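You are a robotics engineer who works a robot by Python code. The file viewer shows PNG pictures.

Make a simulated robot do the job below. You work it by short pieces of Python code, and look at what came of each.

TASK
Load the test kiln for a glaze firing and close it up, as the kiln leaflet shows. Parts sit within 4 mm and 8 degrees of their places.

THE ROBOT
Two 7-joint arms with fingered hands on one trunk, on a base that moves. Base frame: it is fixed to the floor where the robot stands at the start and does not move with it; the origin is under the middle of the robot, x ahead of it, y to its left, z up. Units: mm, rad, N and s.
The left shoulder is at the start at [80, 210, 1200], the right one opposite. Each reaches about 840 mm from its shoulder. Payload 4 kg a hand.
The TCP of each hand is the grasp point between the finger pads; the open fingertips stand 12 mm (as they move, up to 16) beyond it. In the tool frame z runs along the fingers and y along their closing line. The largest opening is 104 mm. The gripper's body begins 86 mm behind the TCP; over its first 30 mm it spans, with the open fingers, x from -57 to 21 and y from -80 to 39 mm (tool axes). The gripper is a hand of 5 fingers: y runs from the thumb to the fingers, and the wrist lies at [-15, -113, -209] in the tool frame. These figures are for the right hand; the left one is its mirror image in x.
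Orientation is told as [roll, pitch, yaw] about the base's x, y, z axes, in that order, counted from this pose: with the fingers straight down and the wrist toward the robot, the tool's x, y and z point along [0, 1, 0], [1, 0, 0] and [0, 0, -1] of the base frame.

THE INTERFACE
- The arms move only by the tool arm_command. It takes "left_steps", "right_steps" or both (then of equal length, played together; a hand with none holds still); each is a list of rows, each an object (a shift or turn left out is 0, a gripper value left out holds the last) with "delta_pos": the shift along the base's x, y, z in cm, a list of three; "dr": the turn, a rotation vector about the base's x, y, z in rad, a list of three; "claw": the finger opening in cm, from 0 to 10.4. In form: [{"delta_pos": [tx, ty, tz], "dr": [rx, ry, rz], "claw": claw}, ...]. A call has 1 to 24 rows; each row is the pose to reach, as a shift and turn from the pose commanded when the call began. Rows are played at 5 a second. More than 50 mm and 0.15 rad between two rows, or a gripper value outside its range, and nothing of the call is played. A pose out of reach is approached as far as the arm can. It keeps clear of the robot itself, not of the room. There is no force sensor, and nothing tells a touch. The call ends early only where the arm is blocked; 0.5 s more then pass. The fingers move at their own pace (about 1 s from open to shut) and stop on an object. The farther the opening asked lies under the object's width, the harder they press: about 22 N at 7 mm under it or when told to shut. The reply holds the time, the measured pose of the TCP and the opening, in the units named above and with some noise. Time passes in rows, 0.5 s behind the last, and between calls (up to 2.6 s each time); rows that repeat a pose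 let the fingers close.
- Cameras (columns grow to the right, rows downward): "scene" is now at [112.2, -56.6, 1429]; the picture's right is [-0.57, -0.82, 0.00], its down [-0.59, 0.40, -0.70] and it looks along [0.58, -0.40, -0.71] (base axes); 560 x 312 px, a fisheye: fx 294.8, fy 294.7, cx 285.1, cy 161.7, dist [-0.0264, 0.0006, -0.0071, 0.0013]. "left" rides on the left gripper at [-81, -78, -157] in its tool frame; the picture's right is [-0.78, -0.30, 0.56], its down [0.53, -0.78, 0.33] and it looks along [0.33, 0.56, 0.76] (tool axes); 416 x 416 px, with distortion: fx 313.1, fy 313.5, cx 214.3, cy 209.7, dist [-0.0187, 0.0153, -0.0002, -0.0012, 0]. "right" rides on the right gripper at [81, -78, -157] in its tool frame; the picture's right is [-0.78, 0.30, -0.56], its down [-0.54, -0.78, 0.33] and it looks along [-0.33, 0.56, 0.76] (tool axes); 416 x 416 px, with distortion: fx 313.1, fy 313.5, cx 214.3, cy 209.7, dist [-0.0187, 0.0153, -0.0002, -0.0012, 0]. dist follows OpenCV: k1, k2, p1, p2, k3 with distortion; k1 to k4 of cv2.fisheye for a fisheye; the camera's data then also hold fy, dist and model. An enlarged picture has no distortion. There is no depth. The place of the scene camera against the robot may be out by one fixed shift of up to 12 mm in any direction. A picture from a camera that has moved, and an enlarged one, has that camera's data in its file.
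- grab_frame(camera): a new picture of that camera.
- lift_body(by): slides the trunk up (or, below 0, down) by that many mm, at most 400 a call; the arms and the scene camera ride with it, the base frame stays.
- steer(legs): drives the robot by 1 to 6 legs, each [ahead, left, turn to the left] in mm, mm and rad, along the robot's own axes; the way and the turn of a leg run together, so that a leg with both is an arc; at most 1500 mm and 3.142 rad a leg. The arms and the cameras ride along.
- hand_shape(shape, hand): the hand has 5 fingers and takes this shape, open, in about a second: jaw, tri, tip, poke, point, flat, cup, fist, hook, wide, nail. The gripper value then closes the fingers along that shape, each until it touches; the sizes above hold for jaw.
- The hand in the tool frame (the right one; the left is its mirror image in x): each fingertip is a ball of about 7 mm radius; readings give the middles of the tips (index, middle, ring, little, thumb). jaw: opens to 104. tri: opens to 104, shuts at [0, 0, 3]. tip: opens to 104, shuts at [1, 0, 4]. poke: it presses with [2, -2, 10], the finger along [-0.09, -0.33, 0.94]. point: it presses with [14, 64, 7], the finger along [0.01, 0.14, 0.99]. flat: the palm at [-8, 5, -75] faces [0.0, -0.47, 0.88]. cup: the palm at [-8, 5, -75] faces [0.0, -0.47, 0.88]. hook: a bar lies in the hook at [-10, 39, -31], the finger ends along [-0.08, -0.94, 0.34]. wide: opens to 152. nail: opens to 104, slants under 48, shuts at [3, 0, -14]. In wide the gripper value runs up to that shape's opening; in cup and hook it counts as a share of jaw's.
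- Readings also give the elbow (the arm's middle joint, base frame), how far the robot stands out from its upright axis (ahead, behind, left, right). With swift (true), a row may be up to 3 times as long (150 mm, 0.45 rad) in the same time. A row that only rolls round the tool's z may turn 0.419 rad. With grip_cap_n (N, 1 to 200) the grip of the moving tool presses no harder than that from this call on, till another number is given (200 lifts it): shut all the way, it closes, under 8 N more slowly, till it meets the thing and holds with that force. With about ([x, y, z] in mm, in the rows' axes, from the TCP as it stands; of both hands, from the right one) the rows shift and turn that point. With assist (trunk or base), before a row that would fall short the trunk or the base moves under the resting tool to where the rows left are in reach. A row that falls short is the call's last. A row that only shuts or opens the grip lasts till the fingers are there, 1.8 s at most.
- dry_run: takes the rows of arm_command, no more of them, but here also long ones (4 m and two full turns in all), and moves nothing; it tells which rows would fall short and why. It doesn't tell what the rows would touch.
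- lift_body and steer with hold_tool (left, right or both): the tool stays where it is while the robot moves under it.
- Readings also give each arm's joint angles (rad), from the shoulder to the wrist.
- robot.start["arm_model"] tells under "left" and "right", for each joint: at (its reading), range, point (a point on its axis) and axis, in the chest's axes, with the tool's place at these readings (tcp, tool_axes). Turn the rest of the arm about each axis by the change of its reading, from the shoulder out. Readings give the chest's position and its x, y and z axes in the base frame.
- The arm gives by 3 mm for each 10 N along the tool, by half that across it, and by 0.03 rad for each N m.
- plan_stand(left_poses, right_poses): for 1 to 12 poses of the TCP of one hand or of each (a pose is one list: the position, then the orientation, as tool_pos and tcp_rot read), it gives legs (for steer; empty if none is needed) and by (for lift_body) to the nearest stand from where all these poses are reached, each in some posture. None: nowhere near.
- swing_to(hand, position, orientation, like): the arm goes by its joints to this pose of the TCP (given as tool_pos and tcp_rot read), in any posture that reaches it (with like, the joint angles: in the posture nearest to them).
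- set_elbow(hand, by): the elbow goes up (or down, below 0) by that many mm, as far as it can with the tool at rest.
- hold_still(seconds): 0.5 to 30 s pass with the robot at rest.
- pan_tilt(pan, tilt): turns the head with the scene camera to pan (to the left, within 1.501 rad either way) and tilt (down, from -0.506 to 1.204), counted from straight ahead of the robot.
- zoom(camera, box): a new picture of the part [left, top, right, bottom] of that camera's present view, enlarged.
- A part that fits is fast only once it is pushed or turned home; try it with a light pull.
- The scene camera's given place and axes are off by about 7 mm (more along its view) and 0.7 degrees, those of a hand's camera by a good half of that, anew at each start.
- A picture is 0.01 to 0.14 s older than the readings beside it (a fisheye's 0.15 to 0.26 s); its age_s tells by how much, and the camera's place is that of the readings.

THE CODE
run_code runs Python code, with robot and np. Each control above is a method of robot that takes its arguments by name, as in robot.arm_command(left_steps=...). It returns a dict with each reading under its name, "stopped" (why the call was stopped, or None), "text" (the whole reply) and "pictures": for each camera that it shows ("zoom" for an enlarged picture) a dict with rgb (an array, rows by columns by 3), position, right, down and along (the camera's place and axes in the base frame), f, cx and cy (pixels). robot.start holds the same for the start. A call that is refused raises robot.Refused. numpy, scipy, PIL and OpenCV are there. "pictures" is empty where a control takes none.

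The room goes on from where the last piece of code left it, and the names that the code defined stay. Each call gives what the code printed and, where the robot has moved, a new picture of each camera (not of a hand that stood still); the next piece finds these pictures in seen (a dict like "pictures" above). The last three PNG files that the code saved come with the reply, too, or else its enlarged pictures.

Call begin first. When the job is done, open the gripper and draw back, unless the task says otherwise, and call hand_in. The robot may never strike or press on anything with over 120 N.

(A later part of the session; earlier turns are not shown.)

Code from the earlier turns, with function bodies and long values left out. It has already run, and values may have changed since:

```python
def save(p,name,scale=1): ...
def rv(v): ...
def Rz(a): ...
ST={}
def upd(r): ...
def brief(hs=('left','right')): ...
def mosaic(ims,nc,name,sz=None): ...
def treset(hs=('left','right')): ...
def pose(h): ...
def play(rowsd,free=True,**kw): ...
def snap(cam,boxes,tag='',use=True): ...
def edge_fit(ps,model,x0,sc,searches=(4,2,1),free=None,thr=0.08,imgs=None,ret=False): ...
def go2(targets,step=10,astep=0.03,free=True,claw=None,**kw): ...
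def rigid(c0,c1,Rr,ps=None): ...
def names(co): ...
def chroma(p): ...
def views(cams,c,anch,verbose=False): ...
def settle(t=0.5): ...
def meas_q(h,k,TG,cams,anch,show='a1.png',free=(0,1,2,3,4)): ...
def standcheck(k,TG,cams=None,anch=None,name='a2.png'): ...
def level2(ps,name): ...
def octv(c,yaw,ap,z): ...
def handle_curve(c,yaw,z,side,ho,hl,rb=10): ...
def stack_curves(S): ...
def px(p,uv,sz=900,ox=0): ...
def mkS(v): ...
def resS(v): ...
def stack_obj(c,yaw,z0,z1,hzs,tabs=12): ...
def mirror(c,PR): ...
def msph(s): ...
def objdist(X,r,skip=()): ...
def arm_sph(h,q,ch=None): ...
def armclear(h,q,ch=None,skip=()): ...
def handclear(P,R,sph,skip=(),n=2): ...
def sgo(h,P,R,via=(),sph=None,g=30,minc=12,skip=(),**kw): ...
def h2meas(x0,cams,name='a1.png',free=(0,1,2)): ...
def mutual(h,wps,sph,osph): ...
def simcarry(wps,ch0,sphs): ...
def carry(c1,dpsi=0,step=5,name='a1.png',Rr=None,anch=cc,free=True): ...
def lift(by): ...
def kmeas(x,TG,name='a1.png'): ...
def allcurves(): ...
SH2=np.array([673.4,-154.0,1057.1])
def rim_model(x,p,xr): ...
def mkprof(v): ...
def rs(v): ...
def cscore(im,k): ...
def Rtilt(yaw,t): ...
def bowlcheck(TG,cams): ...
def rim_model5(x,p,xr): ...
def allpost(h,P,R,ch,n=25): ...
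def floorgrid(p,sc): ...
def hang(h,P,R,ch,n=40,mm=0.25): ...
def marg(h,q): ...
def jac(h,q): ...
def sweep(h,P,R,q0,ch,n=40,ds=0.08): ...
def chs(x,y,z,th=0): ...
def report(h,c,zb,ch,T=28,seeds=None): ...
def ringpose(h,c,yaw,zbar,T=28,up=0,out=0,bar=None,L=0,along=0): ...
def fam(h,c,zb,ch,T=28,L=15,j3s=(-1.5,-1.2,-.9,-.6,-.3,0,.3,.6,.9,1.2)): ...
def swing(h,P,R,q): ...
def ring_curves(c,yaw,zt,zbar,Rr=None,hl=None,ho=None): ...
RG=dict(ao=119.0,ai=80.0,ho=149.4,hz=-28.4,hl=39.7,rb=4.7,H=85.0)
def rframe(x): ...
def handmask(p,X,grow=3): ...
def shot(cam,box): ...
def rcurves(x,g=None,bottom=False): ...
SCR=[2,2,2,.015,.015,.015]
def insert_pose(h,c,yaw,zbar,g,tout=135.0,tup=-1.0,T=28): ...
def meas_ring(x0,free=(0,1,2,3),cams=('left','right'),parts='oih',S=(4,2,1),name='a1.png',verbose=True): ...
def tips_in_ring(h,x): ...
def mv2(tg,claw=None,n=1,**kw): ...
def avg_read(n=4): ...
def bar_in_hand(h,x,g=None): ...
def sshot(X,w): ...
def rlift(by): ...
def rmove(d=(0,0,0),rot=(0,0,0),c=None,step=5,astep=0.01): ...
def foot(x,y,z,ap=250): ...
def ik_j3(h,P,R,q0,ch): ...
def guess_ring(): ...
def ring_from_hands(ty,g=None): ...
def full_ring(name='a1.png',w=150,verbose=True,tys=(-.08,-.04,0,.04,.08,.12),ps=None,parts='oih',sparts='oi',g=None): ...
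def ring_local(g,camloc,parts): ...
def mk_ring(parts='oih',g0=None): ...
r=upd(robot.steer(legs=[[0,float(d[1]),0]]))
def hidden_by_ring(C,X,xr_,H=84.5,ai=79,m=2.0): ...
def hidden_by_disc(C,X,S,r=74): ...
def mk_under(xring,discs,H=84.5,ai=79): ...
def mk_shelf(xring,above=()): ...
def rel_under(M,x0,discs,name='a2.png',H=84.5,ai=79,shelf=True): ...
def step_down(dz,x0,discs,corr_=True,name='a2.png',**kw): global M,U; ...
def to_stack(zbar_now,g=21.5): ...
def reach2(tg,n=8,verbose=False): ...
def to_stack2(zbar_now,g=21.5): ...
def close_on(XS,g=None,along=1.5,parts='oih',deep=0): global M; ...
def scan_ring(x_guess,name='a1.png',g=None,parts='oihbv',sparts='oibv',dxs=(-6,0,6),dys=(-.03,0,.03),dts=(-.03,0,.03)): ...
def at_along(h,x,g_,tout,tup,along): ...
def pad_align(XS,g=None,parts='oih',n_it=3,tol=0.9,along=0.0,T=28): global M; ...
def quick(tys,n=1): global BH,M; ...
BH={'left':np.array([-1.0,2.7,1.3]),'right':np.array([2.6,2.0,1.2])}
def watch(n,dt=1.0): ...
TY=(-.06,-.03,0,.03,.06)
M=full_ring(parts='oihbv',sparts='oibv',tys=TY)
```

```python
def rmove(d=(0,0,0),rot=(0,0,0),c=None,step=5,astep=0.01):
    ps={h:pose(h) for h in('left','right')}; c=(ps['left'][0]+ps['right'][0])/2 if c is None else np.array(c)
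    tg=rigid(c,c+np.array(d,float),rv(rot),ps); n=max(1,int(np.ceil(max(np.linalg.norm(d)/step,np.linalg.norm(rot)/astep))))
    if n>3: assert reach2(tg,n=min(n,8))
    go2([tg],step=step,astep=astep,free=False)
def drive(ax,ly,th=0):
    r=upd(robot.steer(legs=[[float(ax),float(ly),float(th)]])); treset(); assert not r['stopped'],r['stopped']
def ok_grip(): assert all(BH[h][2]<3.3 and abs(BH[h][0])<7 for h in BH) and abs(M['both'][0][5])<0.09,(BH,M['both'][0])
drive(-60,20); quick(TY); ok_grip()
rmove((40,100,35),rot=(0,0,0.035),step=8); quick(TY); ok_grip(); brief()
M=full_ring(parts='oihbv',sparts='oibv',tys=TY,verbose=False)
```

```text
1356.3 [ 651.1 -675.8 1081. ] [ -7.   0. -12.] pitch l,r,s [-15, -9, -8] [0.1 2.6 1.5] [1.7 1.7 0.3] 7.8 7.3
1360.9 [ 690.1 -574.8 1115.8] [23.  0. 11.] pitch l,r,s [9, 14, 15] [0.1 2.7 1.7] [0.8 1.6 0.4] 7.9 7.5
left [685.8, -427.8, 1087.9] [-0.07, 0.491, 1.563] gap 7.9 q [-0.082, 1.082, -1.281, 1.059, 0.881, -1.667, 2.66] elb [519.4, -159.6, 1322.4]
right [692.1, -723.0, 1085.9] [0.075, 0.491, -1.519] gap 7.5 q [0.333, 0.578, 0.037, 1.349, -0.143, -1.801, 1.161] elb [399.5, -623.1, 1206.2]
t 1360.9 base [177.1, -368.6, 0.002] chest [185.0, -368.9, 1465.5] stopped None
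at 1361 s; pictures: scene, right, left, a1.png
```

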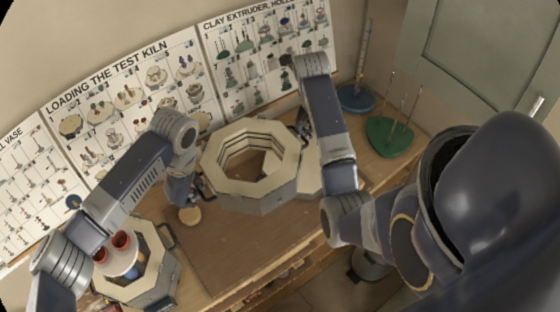

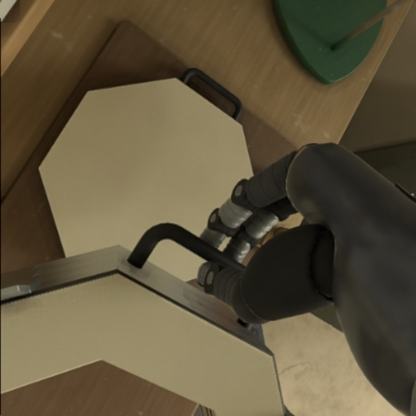

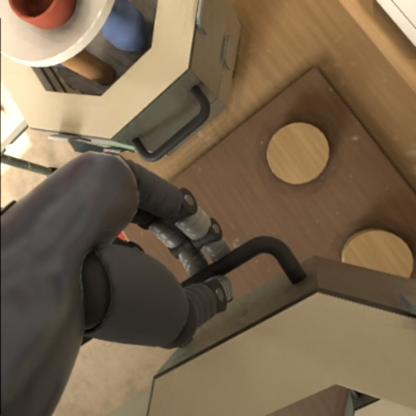

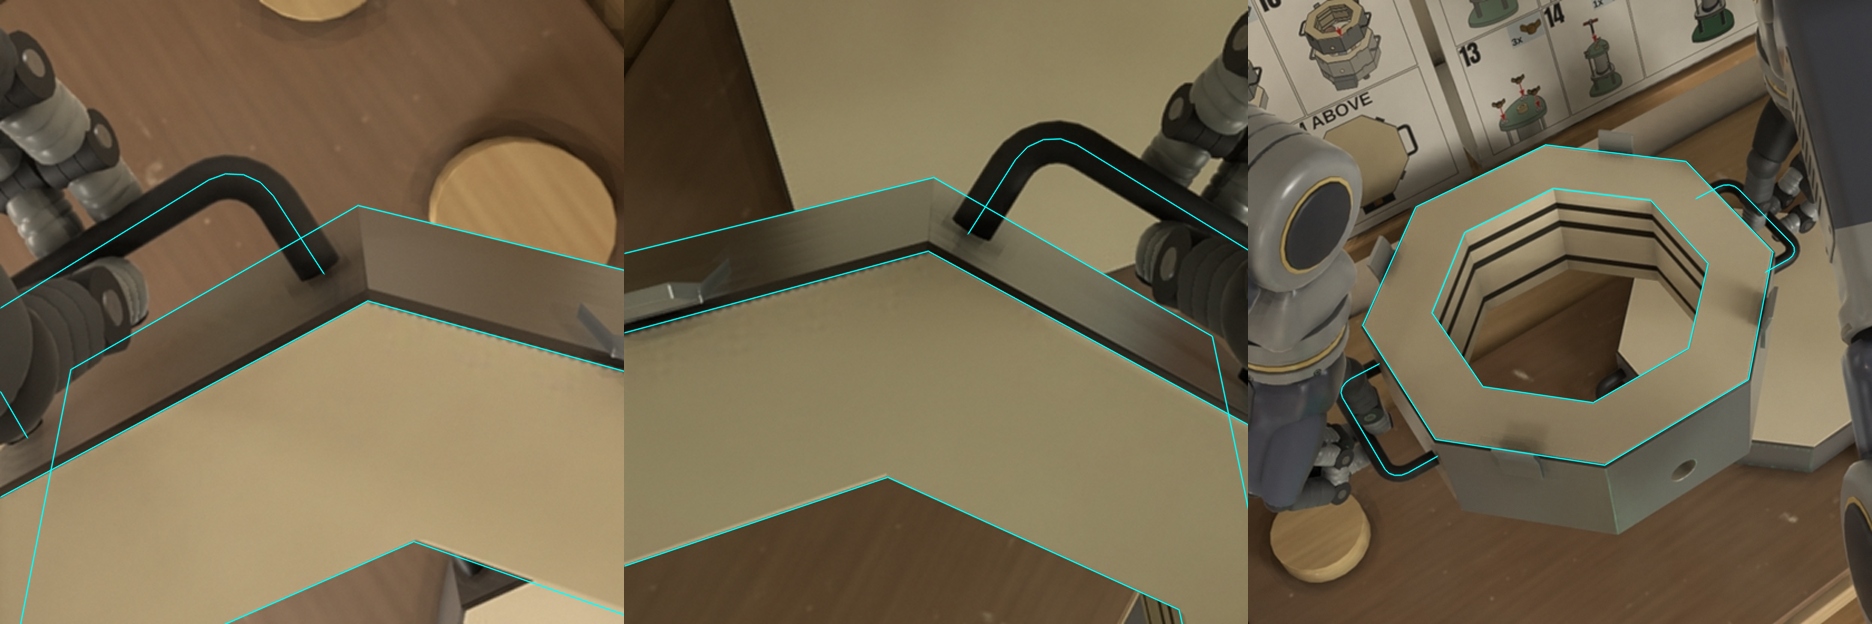

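```python
drive(-100,0); rmove((80,120,48),rot=(0,0,0.035),step=8)
upd(robot.pan_tilt(pan=-0.15,tilt=0.85)); quick(TY); ok_grip(); brief()
x=M['both'][0]; rmove((672-x[0],60,1186-x[2]),rot=(0,0,0.06-x[3]),step=6); quick(TY); ok_grip(); brief()
M=full_ring(parts='oihbv',sparts='oibv',tys=TY,verbose=False)
```

```text
1370.1 [ 665.9 -455.  1165.5] [ 62.  -3. -24.] pitch l,r,s [-24, -25, -21] [-0.5  2.5  2.1] [1.  1.6 0.3] 7.5 7.3
left [656.2, -307.9, 1136.9] [-0.065, 0.496, 1.595] gap 7.5 q [0.183, 1.182, -1.243, 1.059, 0.923, -1.712, 2.398] elb [421.2, -87.2, 1346.2]
right [674.4, -602.9, 1136.1] [0.08, 0.498, -1.482] gap 7.3 q [0.068, 0.819, 0.0, 1.134, -0.145, -1.861, 1.419] elb [365.1, -587.5, 1245.2]
t 1370.1 base [76.8, -370.8, 0.012] chest [85.8, -369.2, 1464.9] stopped None
1373.7 [ 674.  -393.6 1187. ] [67. -1. -7.] pitch l,r,s [-4, -10, -7] [-0.7  2.4  2.2] [1.3 1.5 0.6] 8.1 7.1
left [663.1, -246.7, 1158.0] [-0.065, 0.496, 1.595] gap 8.1 q [0.337, 1.199, -1.234, 1.134, 0.935, -1.751, 2.299] elb [411.5, -46.0, 1350.6]
right [682.1, -540.7, 1156.4] [0.08, 0.497, -1.48] gap 7.1 q [-0.054, 0.874, -0.007, 1.107, -0.152, -1.904, 1.538] elb [376.8, -562.4, 1255.7]
t 1373.7 base [76.8, -370.8, 0.012] chest [86.2, -367.9, 1464.4] stopped None
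at 1374 s; pictures: scene, right, left, a1.png
```

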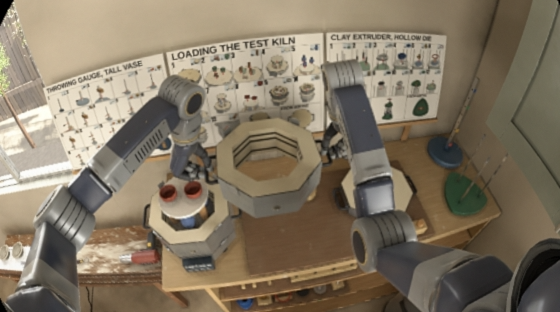

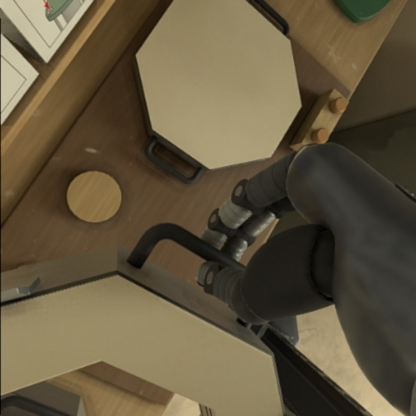

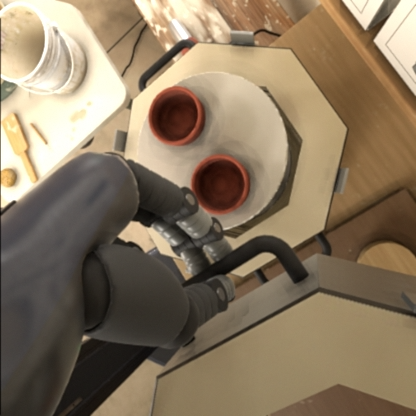

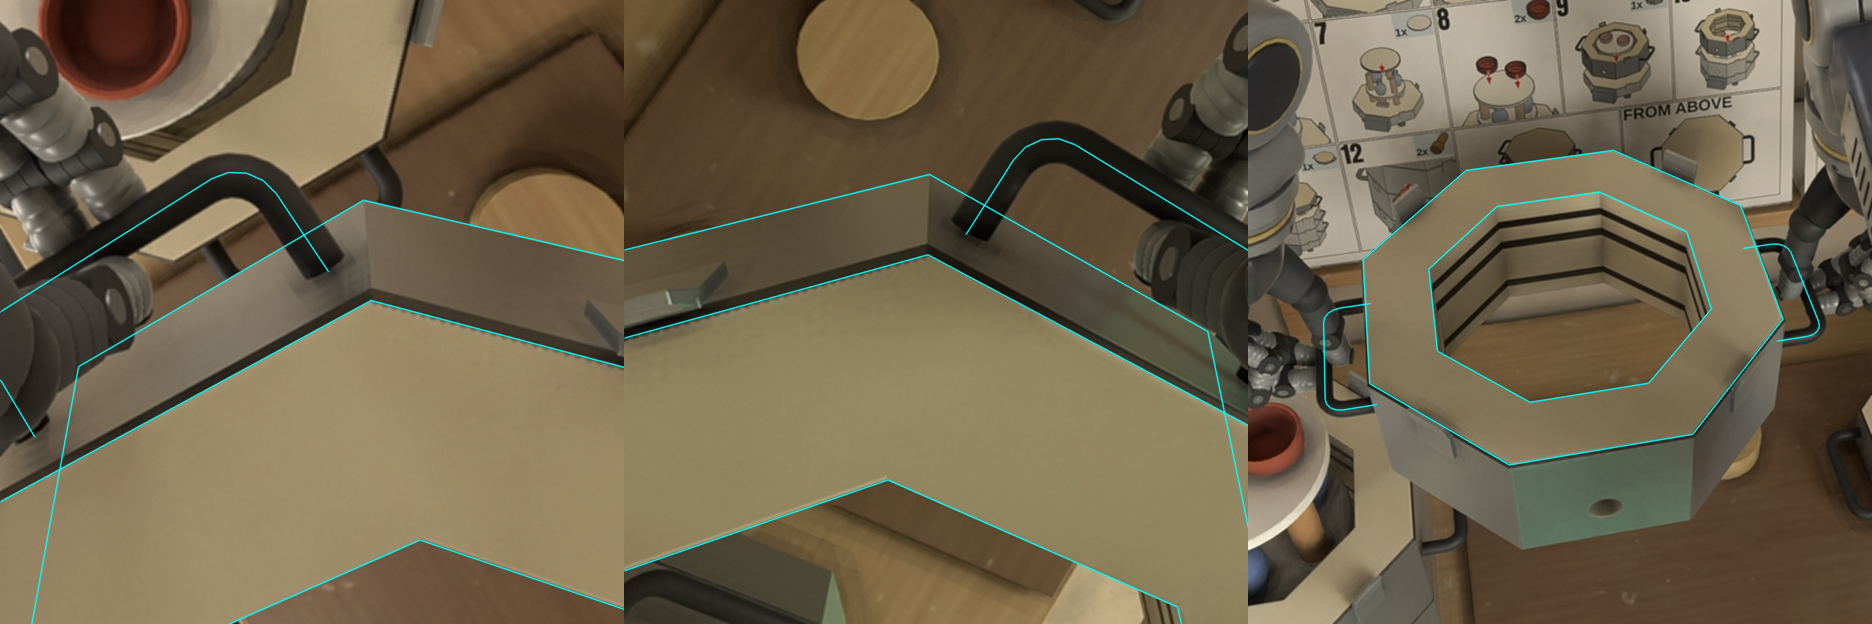

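```python
x=M['both'][0]; th=ST['robot x, y, heading'][2]; d=Rz(-th)[:2,:2]@(np.array([672.0,-154.0])-x[:2])
drive(d[0],d[1]); upd(robot.pan_tilt(pan=0.0,tilt=0.85)); quick(TY); ok_grip()
XU1=np.r_[671,-154,1004,0.056]
U=rel_under(M,XU1,[SH2])
```

```text
1378.3 [ 670.9 -148.4 1186.1] [66.  0. -4.] pitch l,r,s [-3, -5, 0] [-0.9  2.5  2.1] [1.2 1.6 0.5] 8.0 6.9
left under [ 670.8 -154.  1004. ] 56.7 (32, 32, [32]) -> move [-0.9 -5.4] yaw -13.3 height 97.3 
right under [ 670.9 -153.8 1004. ] 57.4 (39, 42, [42]) -> move [-0.3 -5.5] yaw -8.5 height 96.3 
scene under [ 672.5 -154.3 1004. ] 55.7 (83, 96, [96]) -> move [-0.1 -5.4] yaw -15.4 height 97.0 shelf [ 673.4 -155.  1057.1] (32, 43, [43]) rel [ 0.8 -6.1]
at 1378 s; pictures: scene, right, left, a2.png
```

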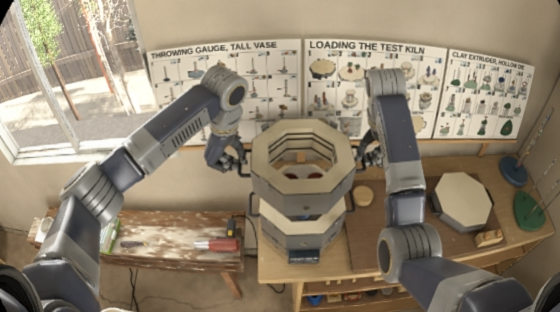

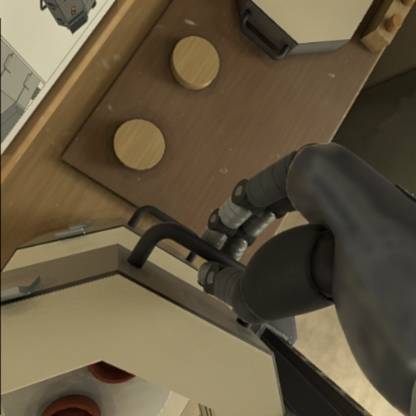

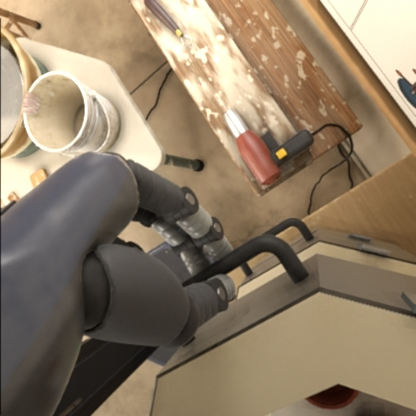

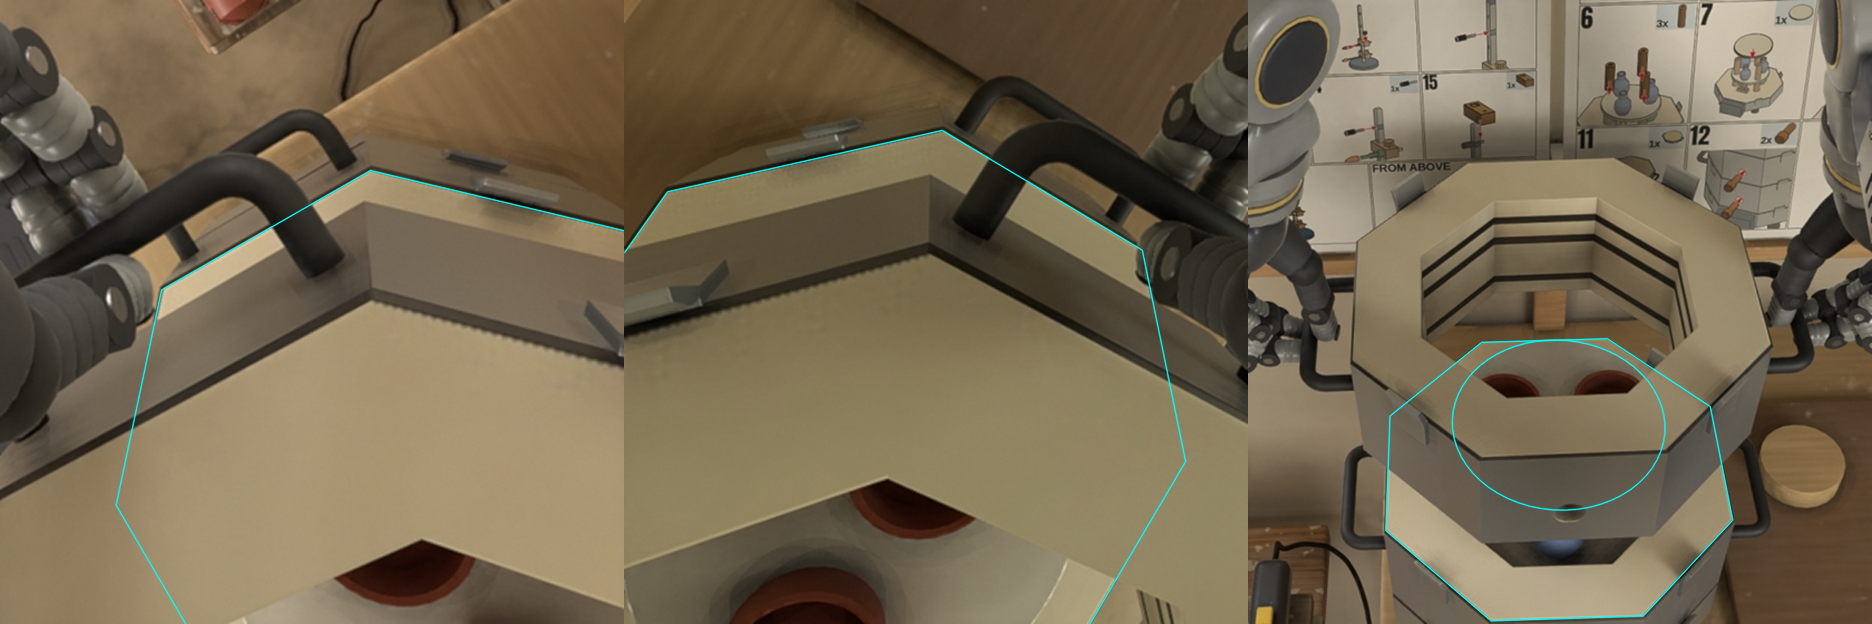

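```python
rmove((0.2,-5.6,0),rot=(0,0,-0.01),step=2); rmove((0,0,-34),step=3); quick((-.03,0,.03)); ok_grip()
U=rel_under(M,XU1,[SH2])
```

```text
1383.1 [ 670.5 -153.4 1153.2] [60.  2. -1.] pitch l,r,s [-1, -2, -1] [-0.7  2.4  2.2] [1.2 1.4 0.1] 8.1 6.9
left under [ 670.5 -153.2 1004. ] 55.6 (27, 27, [27]) -> move [-0.5  0.4] yaw -8.8 height 63.5 
right under [ 670.1 -153.  1004. ] 54.1 (31, 31, [31]) -> move [-0.3  0.1] yaw -6.3 height 63.8 
scene under [ 672.2 -154.3 1004. ] 58.8 (87, 97, [97]) -> move [-0.3  0.2] yaw -8.3 height 64.1 shelf [ 672.9 -154.7 1057.1] (61, 65, [65]) rel [ 0.5 -0.2]
at 1383 s; pictures: scene, right, left, a2.png
```

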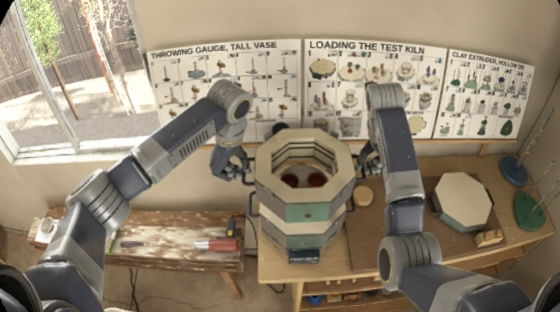

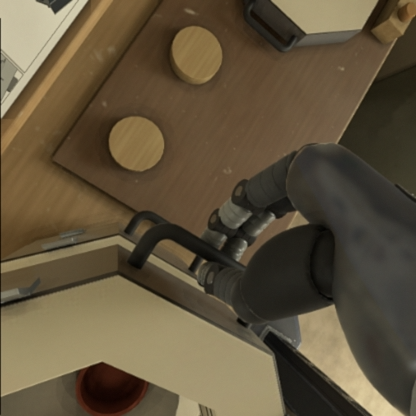

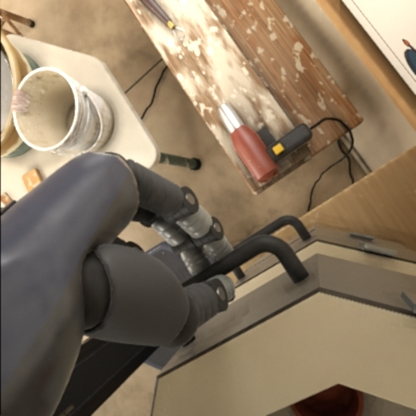

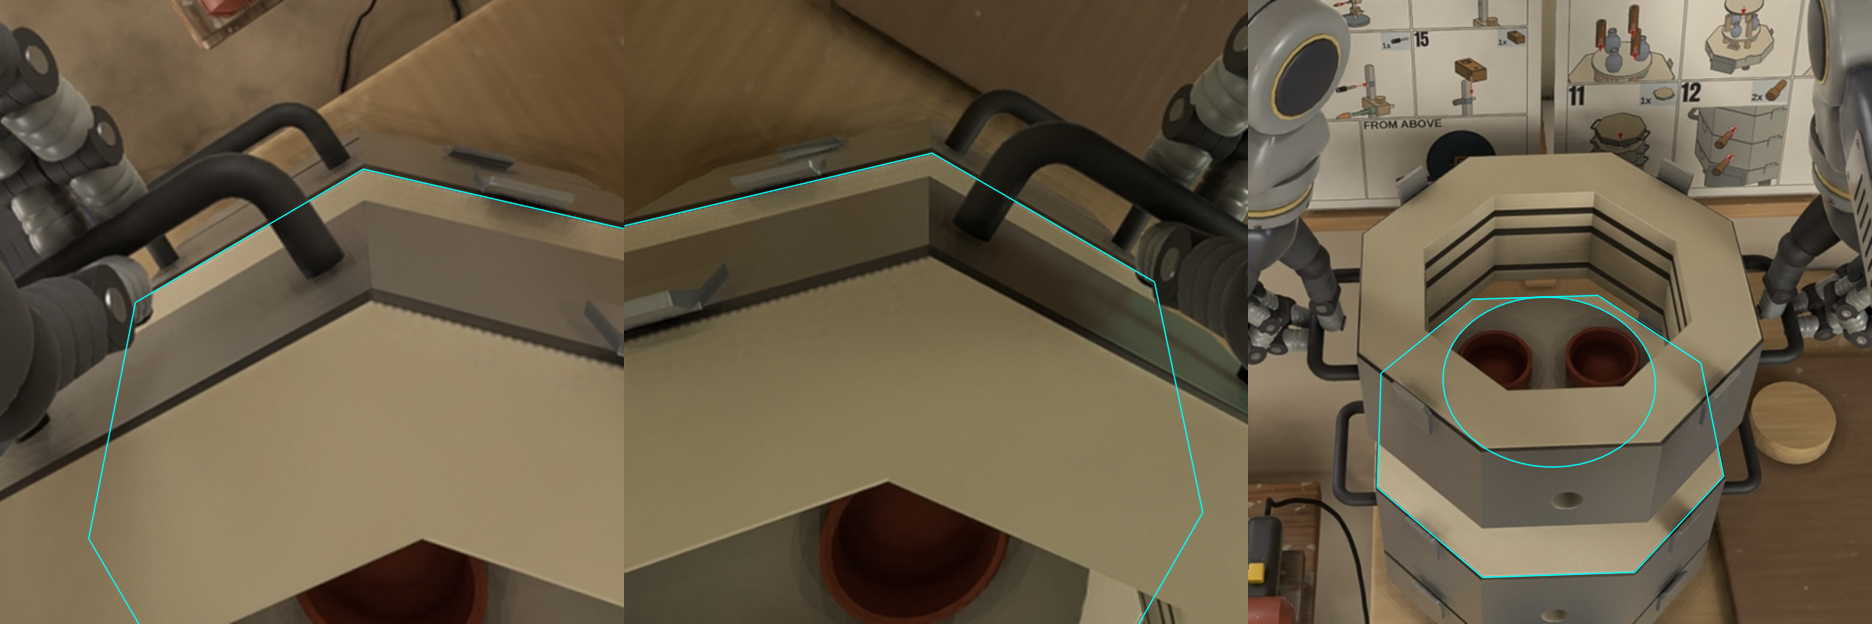

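```python
rmove((0,0,-25),rot=(0,0,-0.003),step=3); quick((-.03,0,.03)); ok_grip()
U=rel_under(M,XU1,[SH2],name=None); m=np.median([U[k] for k in U],0); assert np.abs(m[:2]).max()<2.5
rmove((m[0]*0.5,m[1]*0.5,-(m[3]-18)),step=3); quick((-.03,0,.03)); ok_grip()
U=rel_under(M,XU1,[SH2])
```

```text
1386.4 [ 670.9 -154.3 1126.4] [63. -4.  8.] pitch l,r,s [9, 9, 13] [-0.9  2.7  2.5] [ 1.4  1.2 -0.1] 8.0 7.8
left under [ 668.9 -154.  1004. ] 54.5 (23, 23, [23]) -> move [-0.6  0.5] yaw -4.1 height 37.1 
right under [ 671. -154. 1004.] 57.0 (13, 13, [13]) -> move [-0.2  0.4] yaw 2.7 height 37.3 
scene under [ 672.2 -154.4 1004. ] 56.1 (63, 66, [66]) -> move [0.3 0.4] yaw -0.4 height 37.4 shelf [ 673.2 -154.6 1057.1] (52, 69, [69]) rel [1.2 0.2]
1389.6 [ 672.5 -153.5 1108.2] [51. -2. 32.] pitch l,r,s [32, 22, 44] [-0.6  3.   2.4] [ 1.6  1.1 -0.6] 8.1 7.3
left under [ 671. -154. 1004.] 56.0 (0, 0, []) -> move [ 0.3 -0.2] yaw -2.3 height 19.7 
right under [ 671. -154. 1004.] 56.0 (0, 0, []) -> move [0.5 0.9] yaw 6.9 height 17.0 
scene under [ 672.3 -153.9 1004. ] 55.8 (44, 61, [61]) -> move [1.1 0.4] yaw -2.6 height 19.1 shelf [ 673.2 -154.7 1057.1] (74, 85, [85]) rel [ 2.  -0.4]
at 1390 s; pictures: scene, right, left, a2.png
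```

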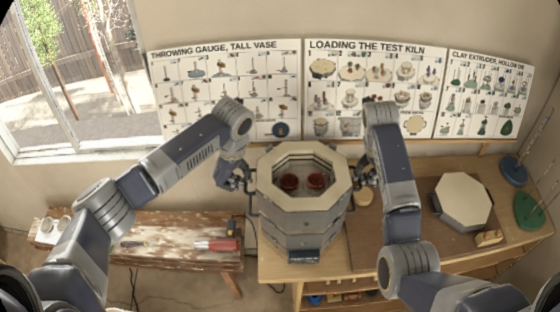

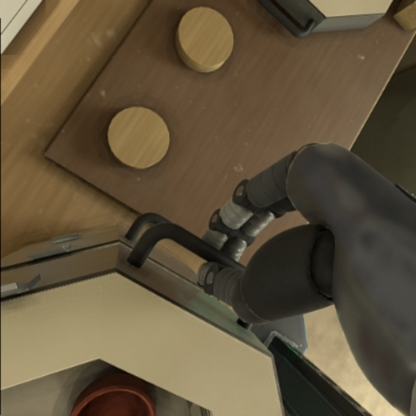

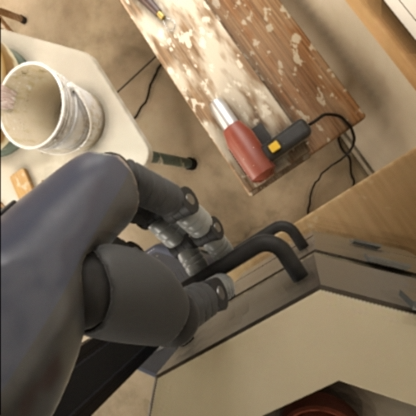

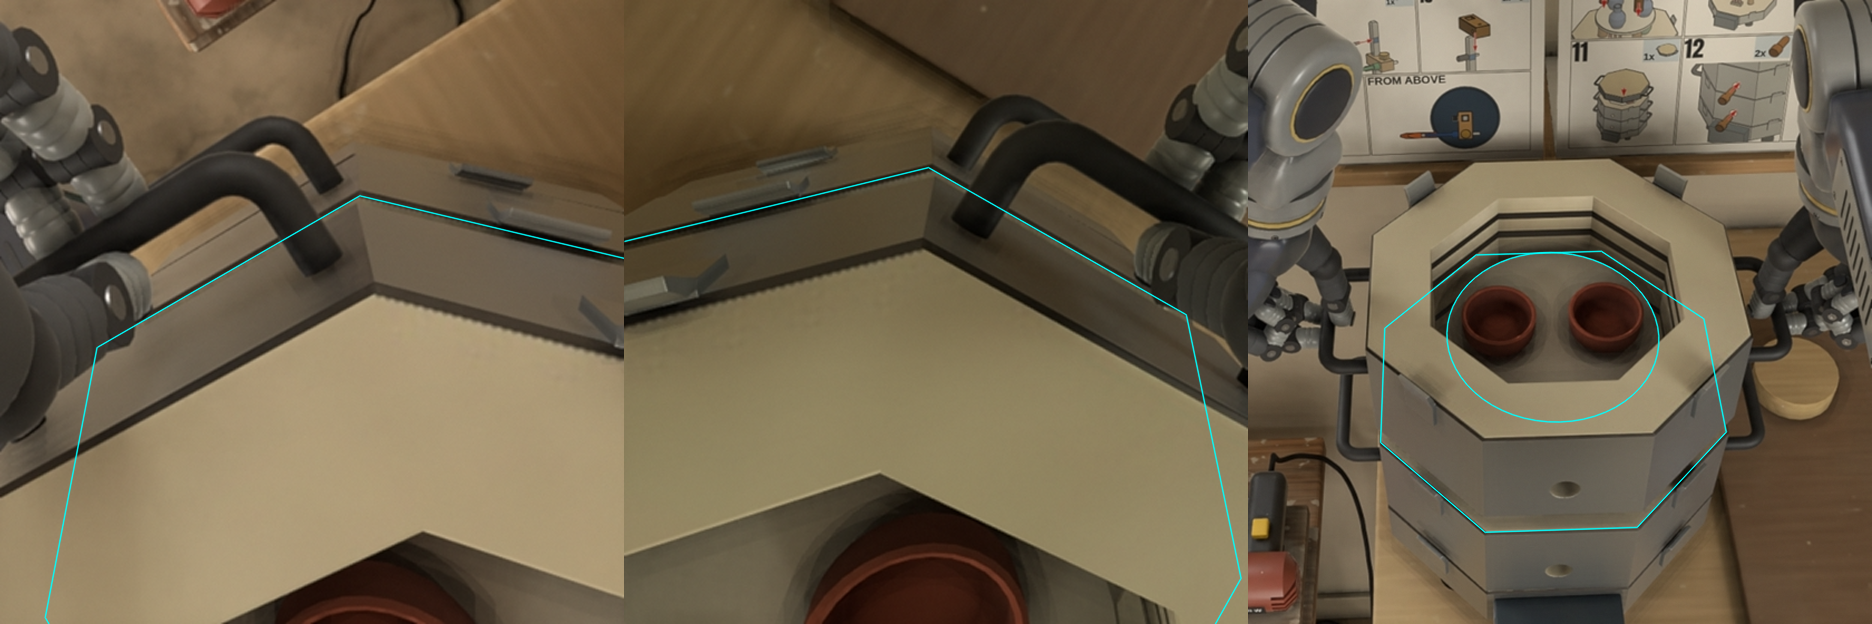

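```python
rmove((-0.3,0.2,-11),rot=(0,-0.02,0),step=1.5); quick((-.02,0.01,.03))
def seam_views(z):
    z1=snap('left',[[270,190,416,336]])[0]; z2=snap('right',[[0,190,146,336]])[0]; z3=sshot([620,-153,z],90)
    mosaic([z1,z2,z3],3,'a1.png',sz=620)
seam_views(1010)
```

```text
1392.7 [ 670.  -153.4 1097.5] [ 52.   3. -50.] pitch l,r,s [-59, -43, -31] [-1.2  2.3  2.2] [ 1.1  1.1 -0.9] 7.5 7.6
at 1393 s; pictures: scene, right, left, a1.png
```

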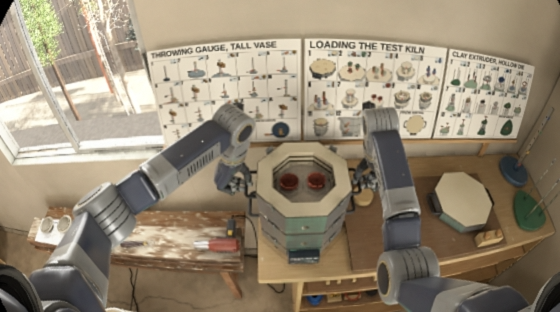

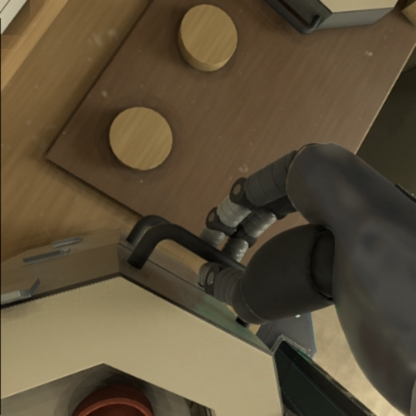

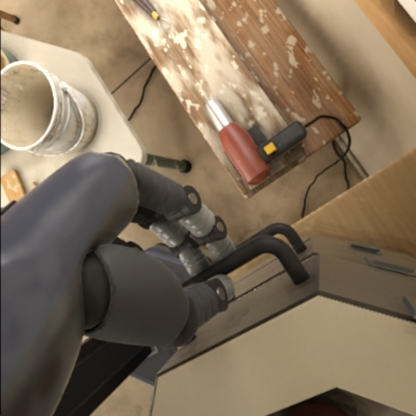

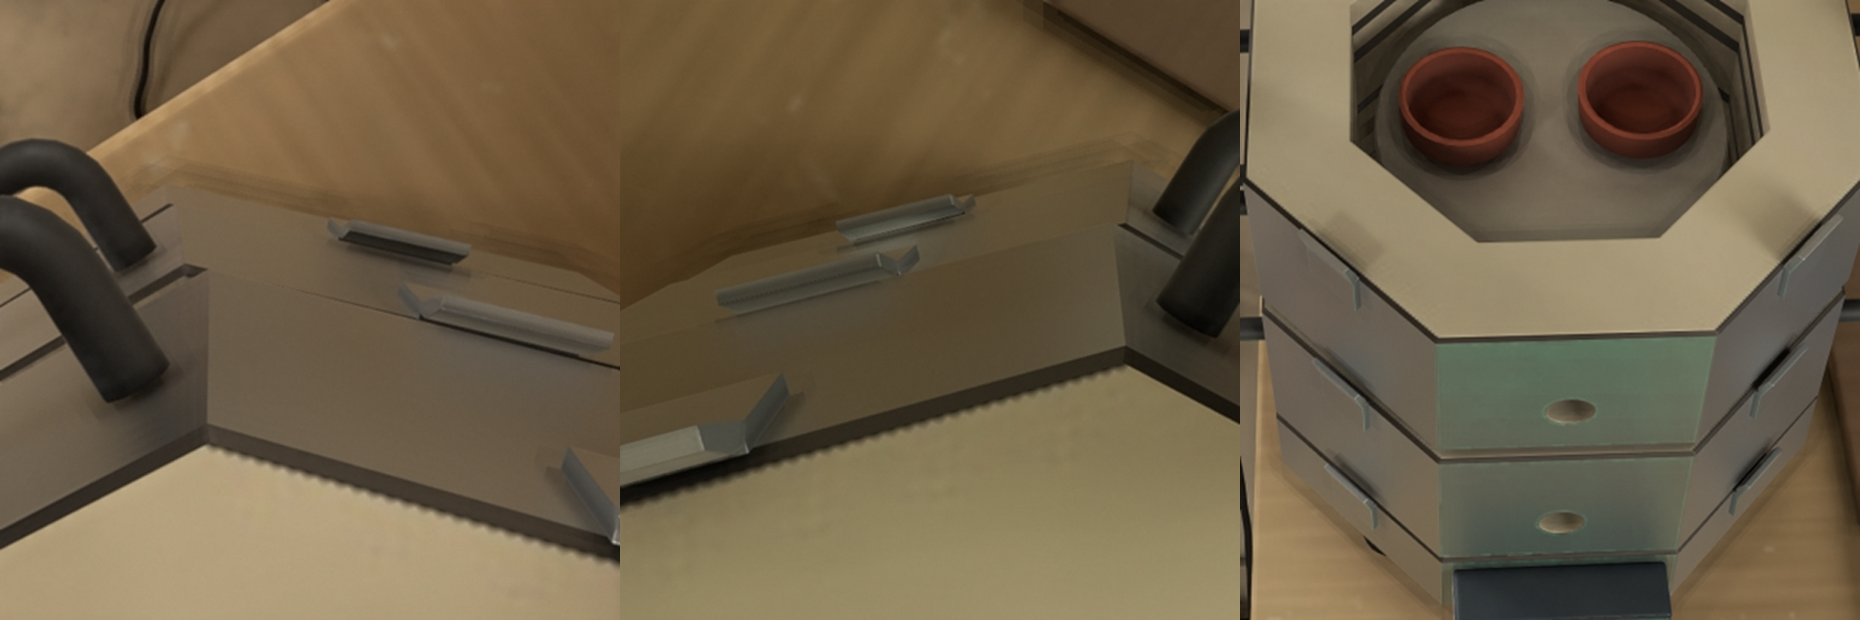

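```python
rmove((-1.5,0,-4),rot=(0,0.02,0.004),step=1.0); quick((-.04,-.02,0.01,.03))
for k in('left','right','scene'):
    c,R=rframe(M[k][0]); print(k,(c+R@[0,0,-84.5]).round(1))
seam_views(1010)
```

```text
1395.0 [ 668.1 -154.  1093.1] [61.  3. -8.] pitch l,r,s [7, 2, -8] [-0.8  2.3  2.1] [ 1.3  1.3 -0.7] 7.9 7.7
left [ 667.3 -152.9 1006.3]
right [ 667.6 -154.7 1005.8]
scene [ 671.5 -154.5 1007.2]
at 1395 s; pictures: scene, right, left, a1.png
```

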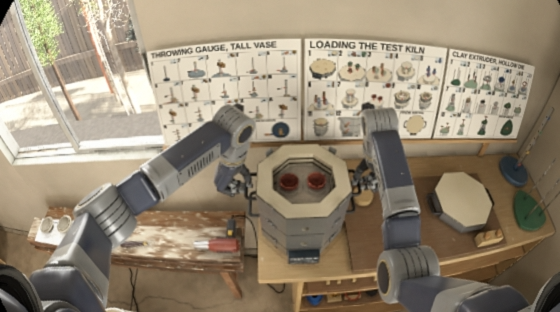

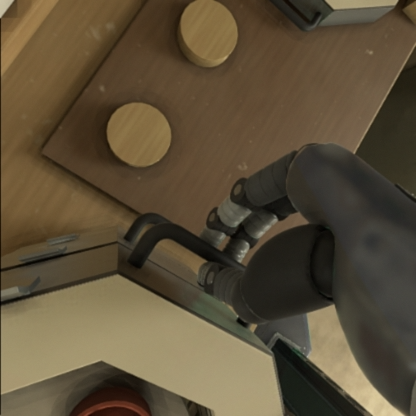

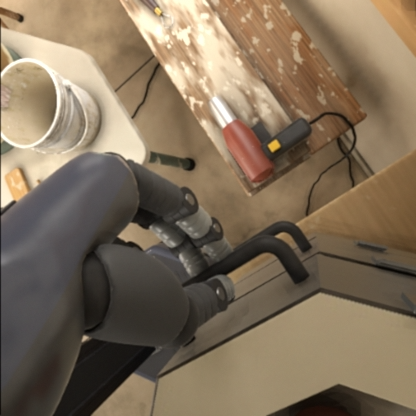

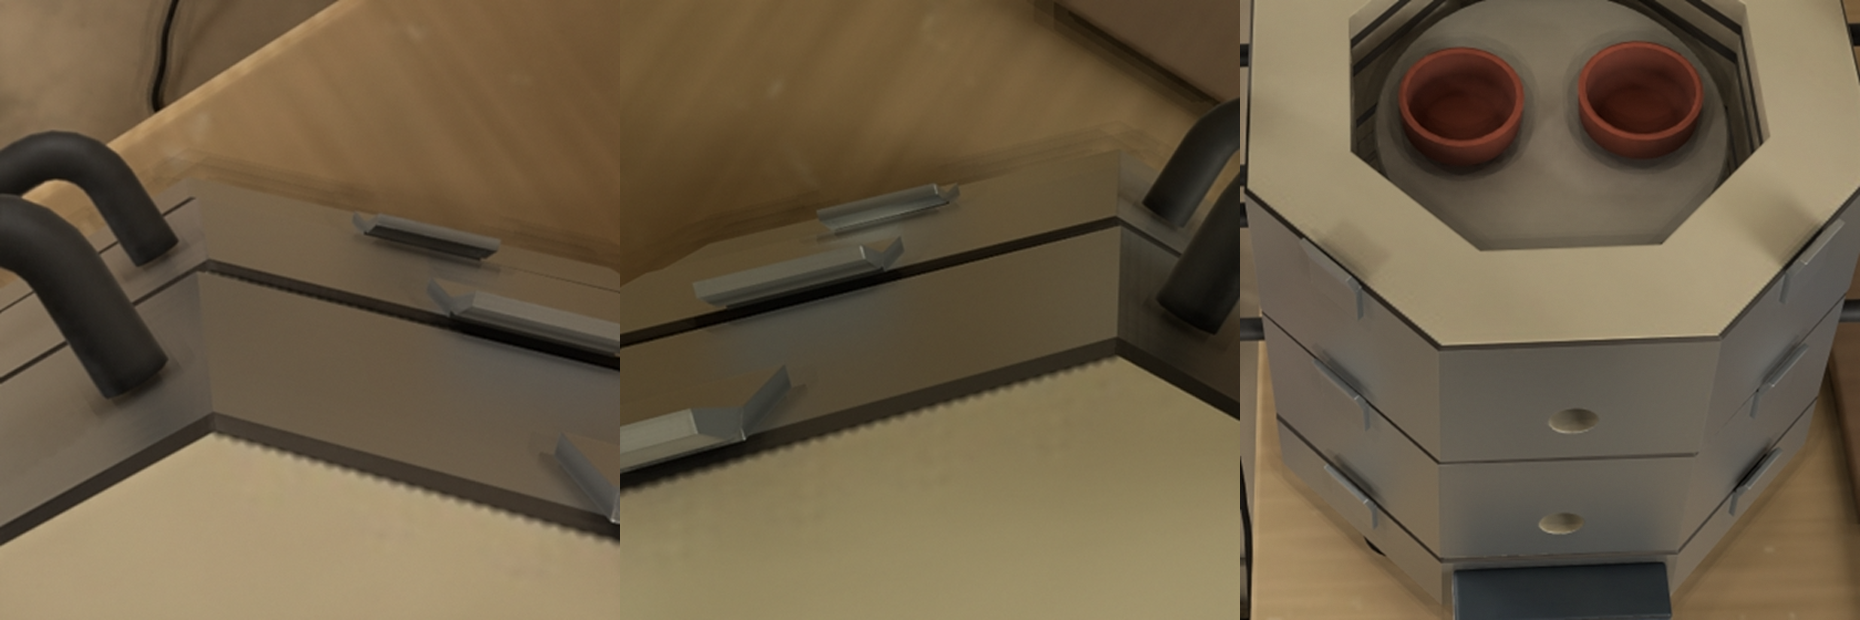

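```python
rmove((1.5,0,-1),step=1.0); rmove((0,0,-6),step=1.0); avg_read(2)
M=full_ring(parts='oih',sparts='oiv',tys=(-.01,.01),w=170,name=None)
seam_views(1010); brief()
```

```text
hands [ 670.7 -153.5 1089.9] [61.  -2.1  6.6] (138, 158, [69, 89])
scene [ 673.  -154.8 1088.2] [61.8  0.8 -5.2] (234, 296, [296])
left [ 670.7 -154.1 1087.9] [63.8  5.2 -6.4] (72, 72, [72]) bar [-0.9  1.7  2. ]
right [ 670.8 -153.1 1088.6] [57.9 -7.5 -3.4] (87, 88, [88]) bar [ 1.4  1.  -2.6]
left [659.9, -5.5, 1061.1] [-0.073, 0.493, 1.589] gap 7.7 q [0.29, 1.054, -1.293, 0.983, 0.834, -1.539, 2.265] elb [394.8, 181.4, 1316.8]
right [677.9, -300.0, 1057.5] [0.078, 0.496, -1.483] gap 7.3 q [-0.052, 0.752, 0.007, 0.965, -0.154, -1.646, 1.573] elb [347.1, -319.4, 1230.4]
t 1398.2 base [78.1, -125.6, 0.014] chest [81.5, -125.9, 1464.3] stopped None
at 1398 s; pictures: scene, right, left, a1.png
```

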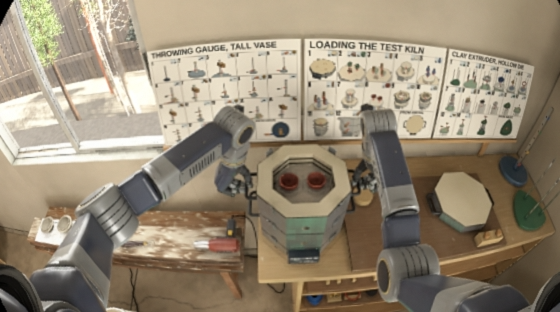

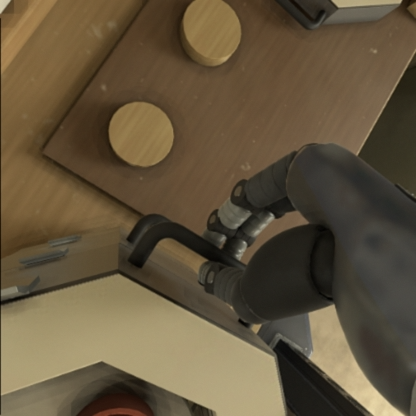

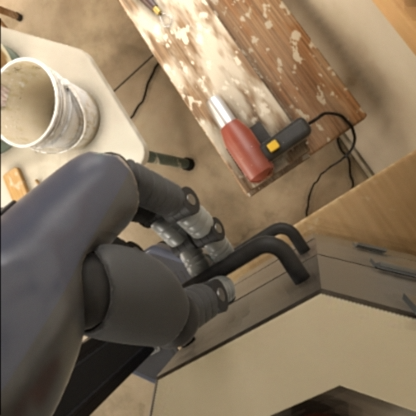

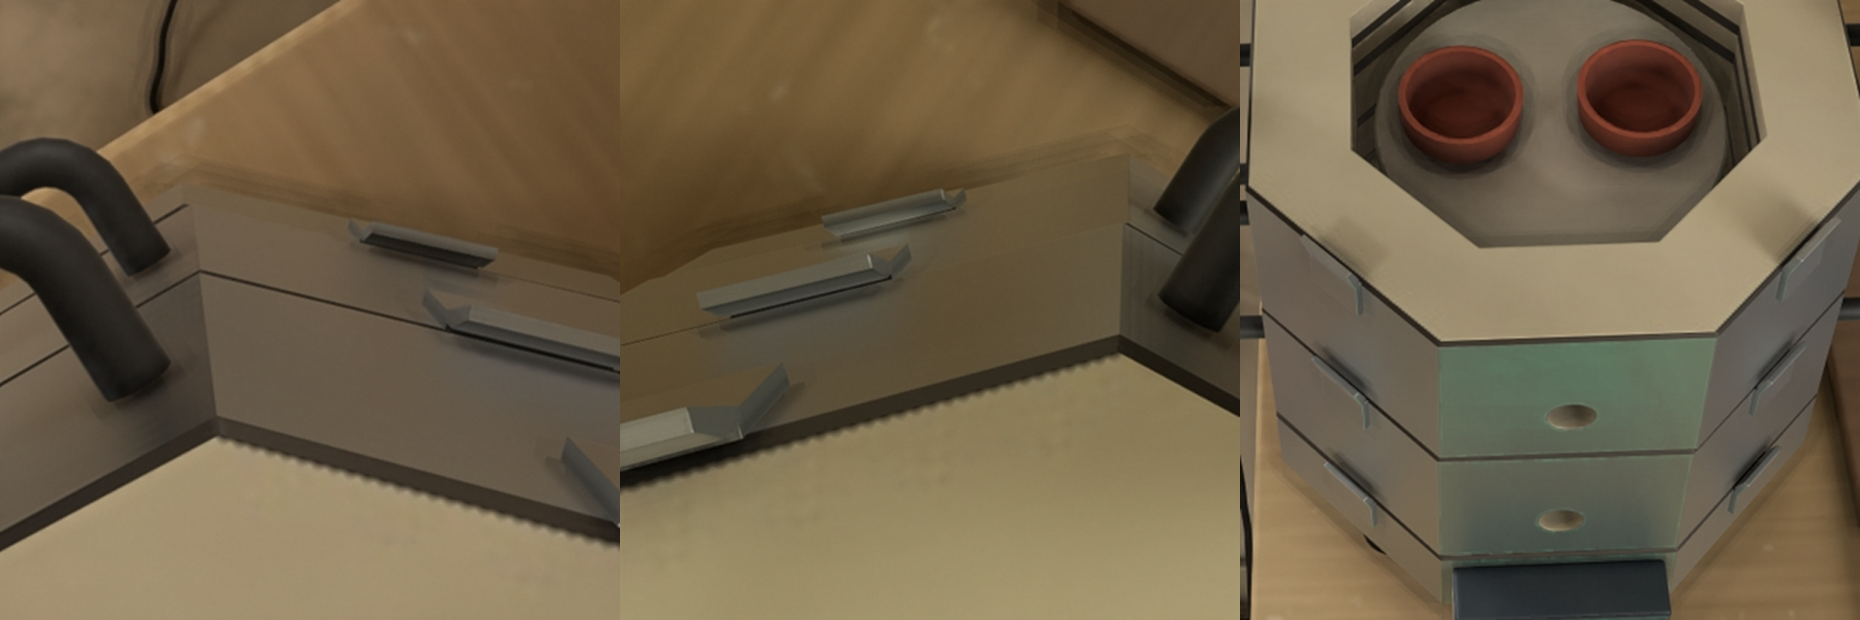

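```python
XR2=np.r_[670.8,-153.6,1088.3,0.061,0,0]
def release(XR,g=None,parts='oih'):
    global M
    g=g or RG
    play({'left':[{'claw':1.4}]*3,'right':[{'claw':1.4}]*3}); avg_read(2)
    M=meas_ring(XR,name=None,S=(3,1.5,0.8),parts=parts)
    for h in M: print(h,tips_in_ring(h,M[h][0]).tolist())
    tg={h:insert_pose(h,M[h][0][:2],XR[3],M[h][0][2]+g['hz'],21.5,tout=135.0,tup=6) for h in M}
    tg={h:(tg[h][0],pose(h)[1]) for h in M}; print([(tg[h][0]-pose(h)[0]).round(1) for h in M])
    mv2(tg,claw=21.5,n=1); avg_read(2)
    M=meas_ring(XR,name=None,S=(3,1.5,0.8),parts=parts)
    T_={h:tips_in_ring(h,M[h][0]) for h in M}; print(T_)
    assert all(131.5<T_[h][2,1]<137.5 and T_[h][:2,1].min()>162.5 for h in M)
release(XR2)
rmove((0,0,45),step=6); rmove((0,0,40),step=15); avg_read(2); brief()
pl=shot('left',[176,176,416,416]); pr=shot('right',[0,176,240,416]); pS=sshot([671,-153,1050],130)
for nm,p in(('l',pl),('r',pr),('s',pS)):
    x,i=edge_fit([p],mk_ring('oi'),XR2,SCR,(4,2,1),free=[0,1,3],thr=0.06); print(nm,x,i)
xs,j=edge_fit([pS],mk_shelf(x),np.array(SH2,float),[2,2,2],(3,1.5,1),free=[0,1],thr=0.05); print('shelf',xs,j)
mosaic([pl,pr,pS],3,'a1.png',sz=620)
```

```text
left [ 671.6 -153.7 1089.6] [62.2  0.   0. ] (74, 74, [74])
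right [ 670.9 -154.2 1090.6] [57.6  0.   0. ] (89, 92, [92])
left [[8.8, 156.8, -7.7], [-8.5, 156.8, -7.0], [-0.1, 134.1, 4.0]]
right [[9.8, 158.0, -12.3], [-7.7, 157.9, -13.9], [0.4, 133.2, 1.3]]
[array([1. , 3.8, 0.4]), array([ 1. , -4.7,  3.3])]
left [ 670.8 -154.6 1089.1] [59.2  0.   0. ] (77, 77, [77])
right [ 670.8 -154.2 1089.6] [58.1  0.   0. ] (89, 90, [90])
{'left': array([[  8.2, 165. , -11.1],
       [ -8.7, 165.1, -12.3],
       [ -0.9, 134.4,   5.8]]), 'right': array([[  9.7, 165.2, -11.4],
       [ -7.4, 165.5, -12.8],
       [ -0.5, 133.6,   5.3]])}
left [661.6, -3.1, 1142.0] [-0.064, 0.494, 1.591] gap 21.2 q [0.316, 1.183, -1.246, 1.089, 0.923, -1.712, 2.281] elb [402.9, 195.0, 1346.3]
right [680.7, -306.1, 1145.1] [0.077, 0.496, -1.483] gap 20.6 q [-0.044, 0.864, 0.012, 1.082, -0.164, -1.869, 1.524] elb [372.2, -322.0, 1254.9]
t 1406.8 base [78.2, -125.6, 0.014] chest [80.7, -125.6, 1464.8] stopped None
l [ 671.498 -153.383 1088.3      0.064    0.       0.   ] (78, 78, [78])
r [ 670.818 -154.051 1088.3      0.057    0.       0.   ] (82, 85, [85])
s [ 672.928 -154.706 1088.3      0.061    0.       0.   ] (245, 296, [296])
shelf [ 673.063 -154.729 1057.1  ] (80, 92, [92])
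at 1407 s; pictures: scene, right, left, a1.png
```

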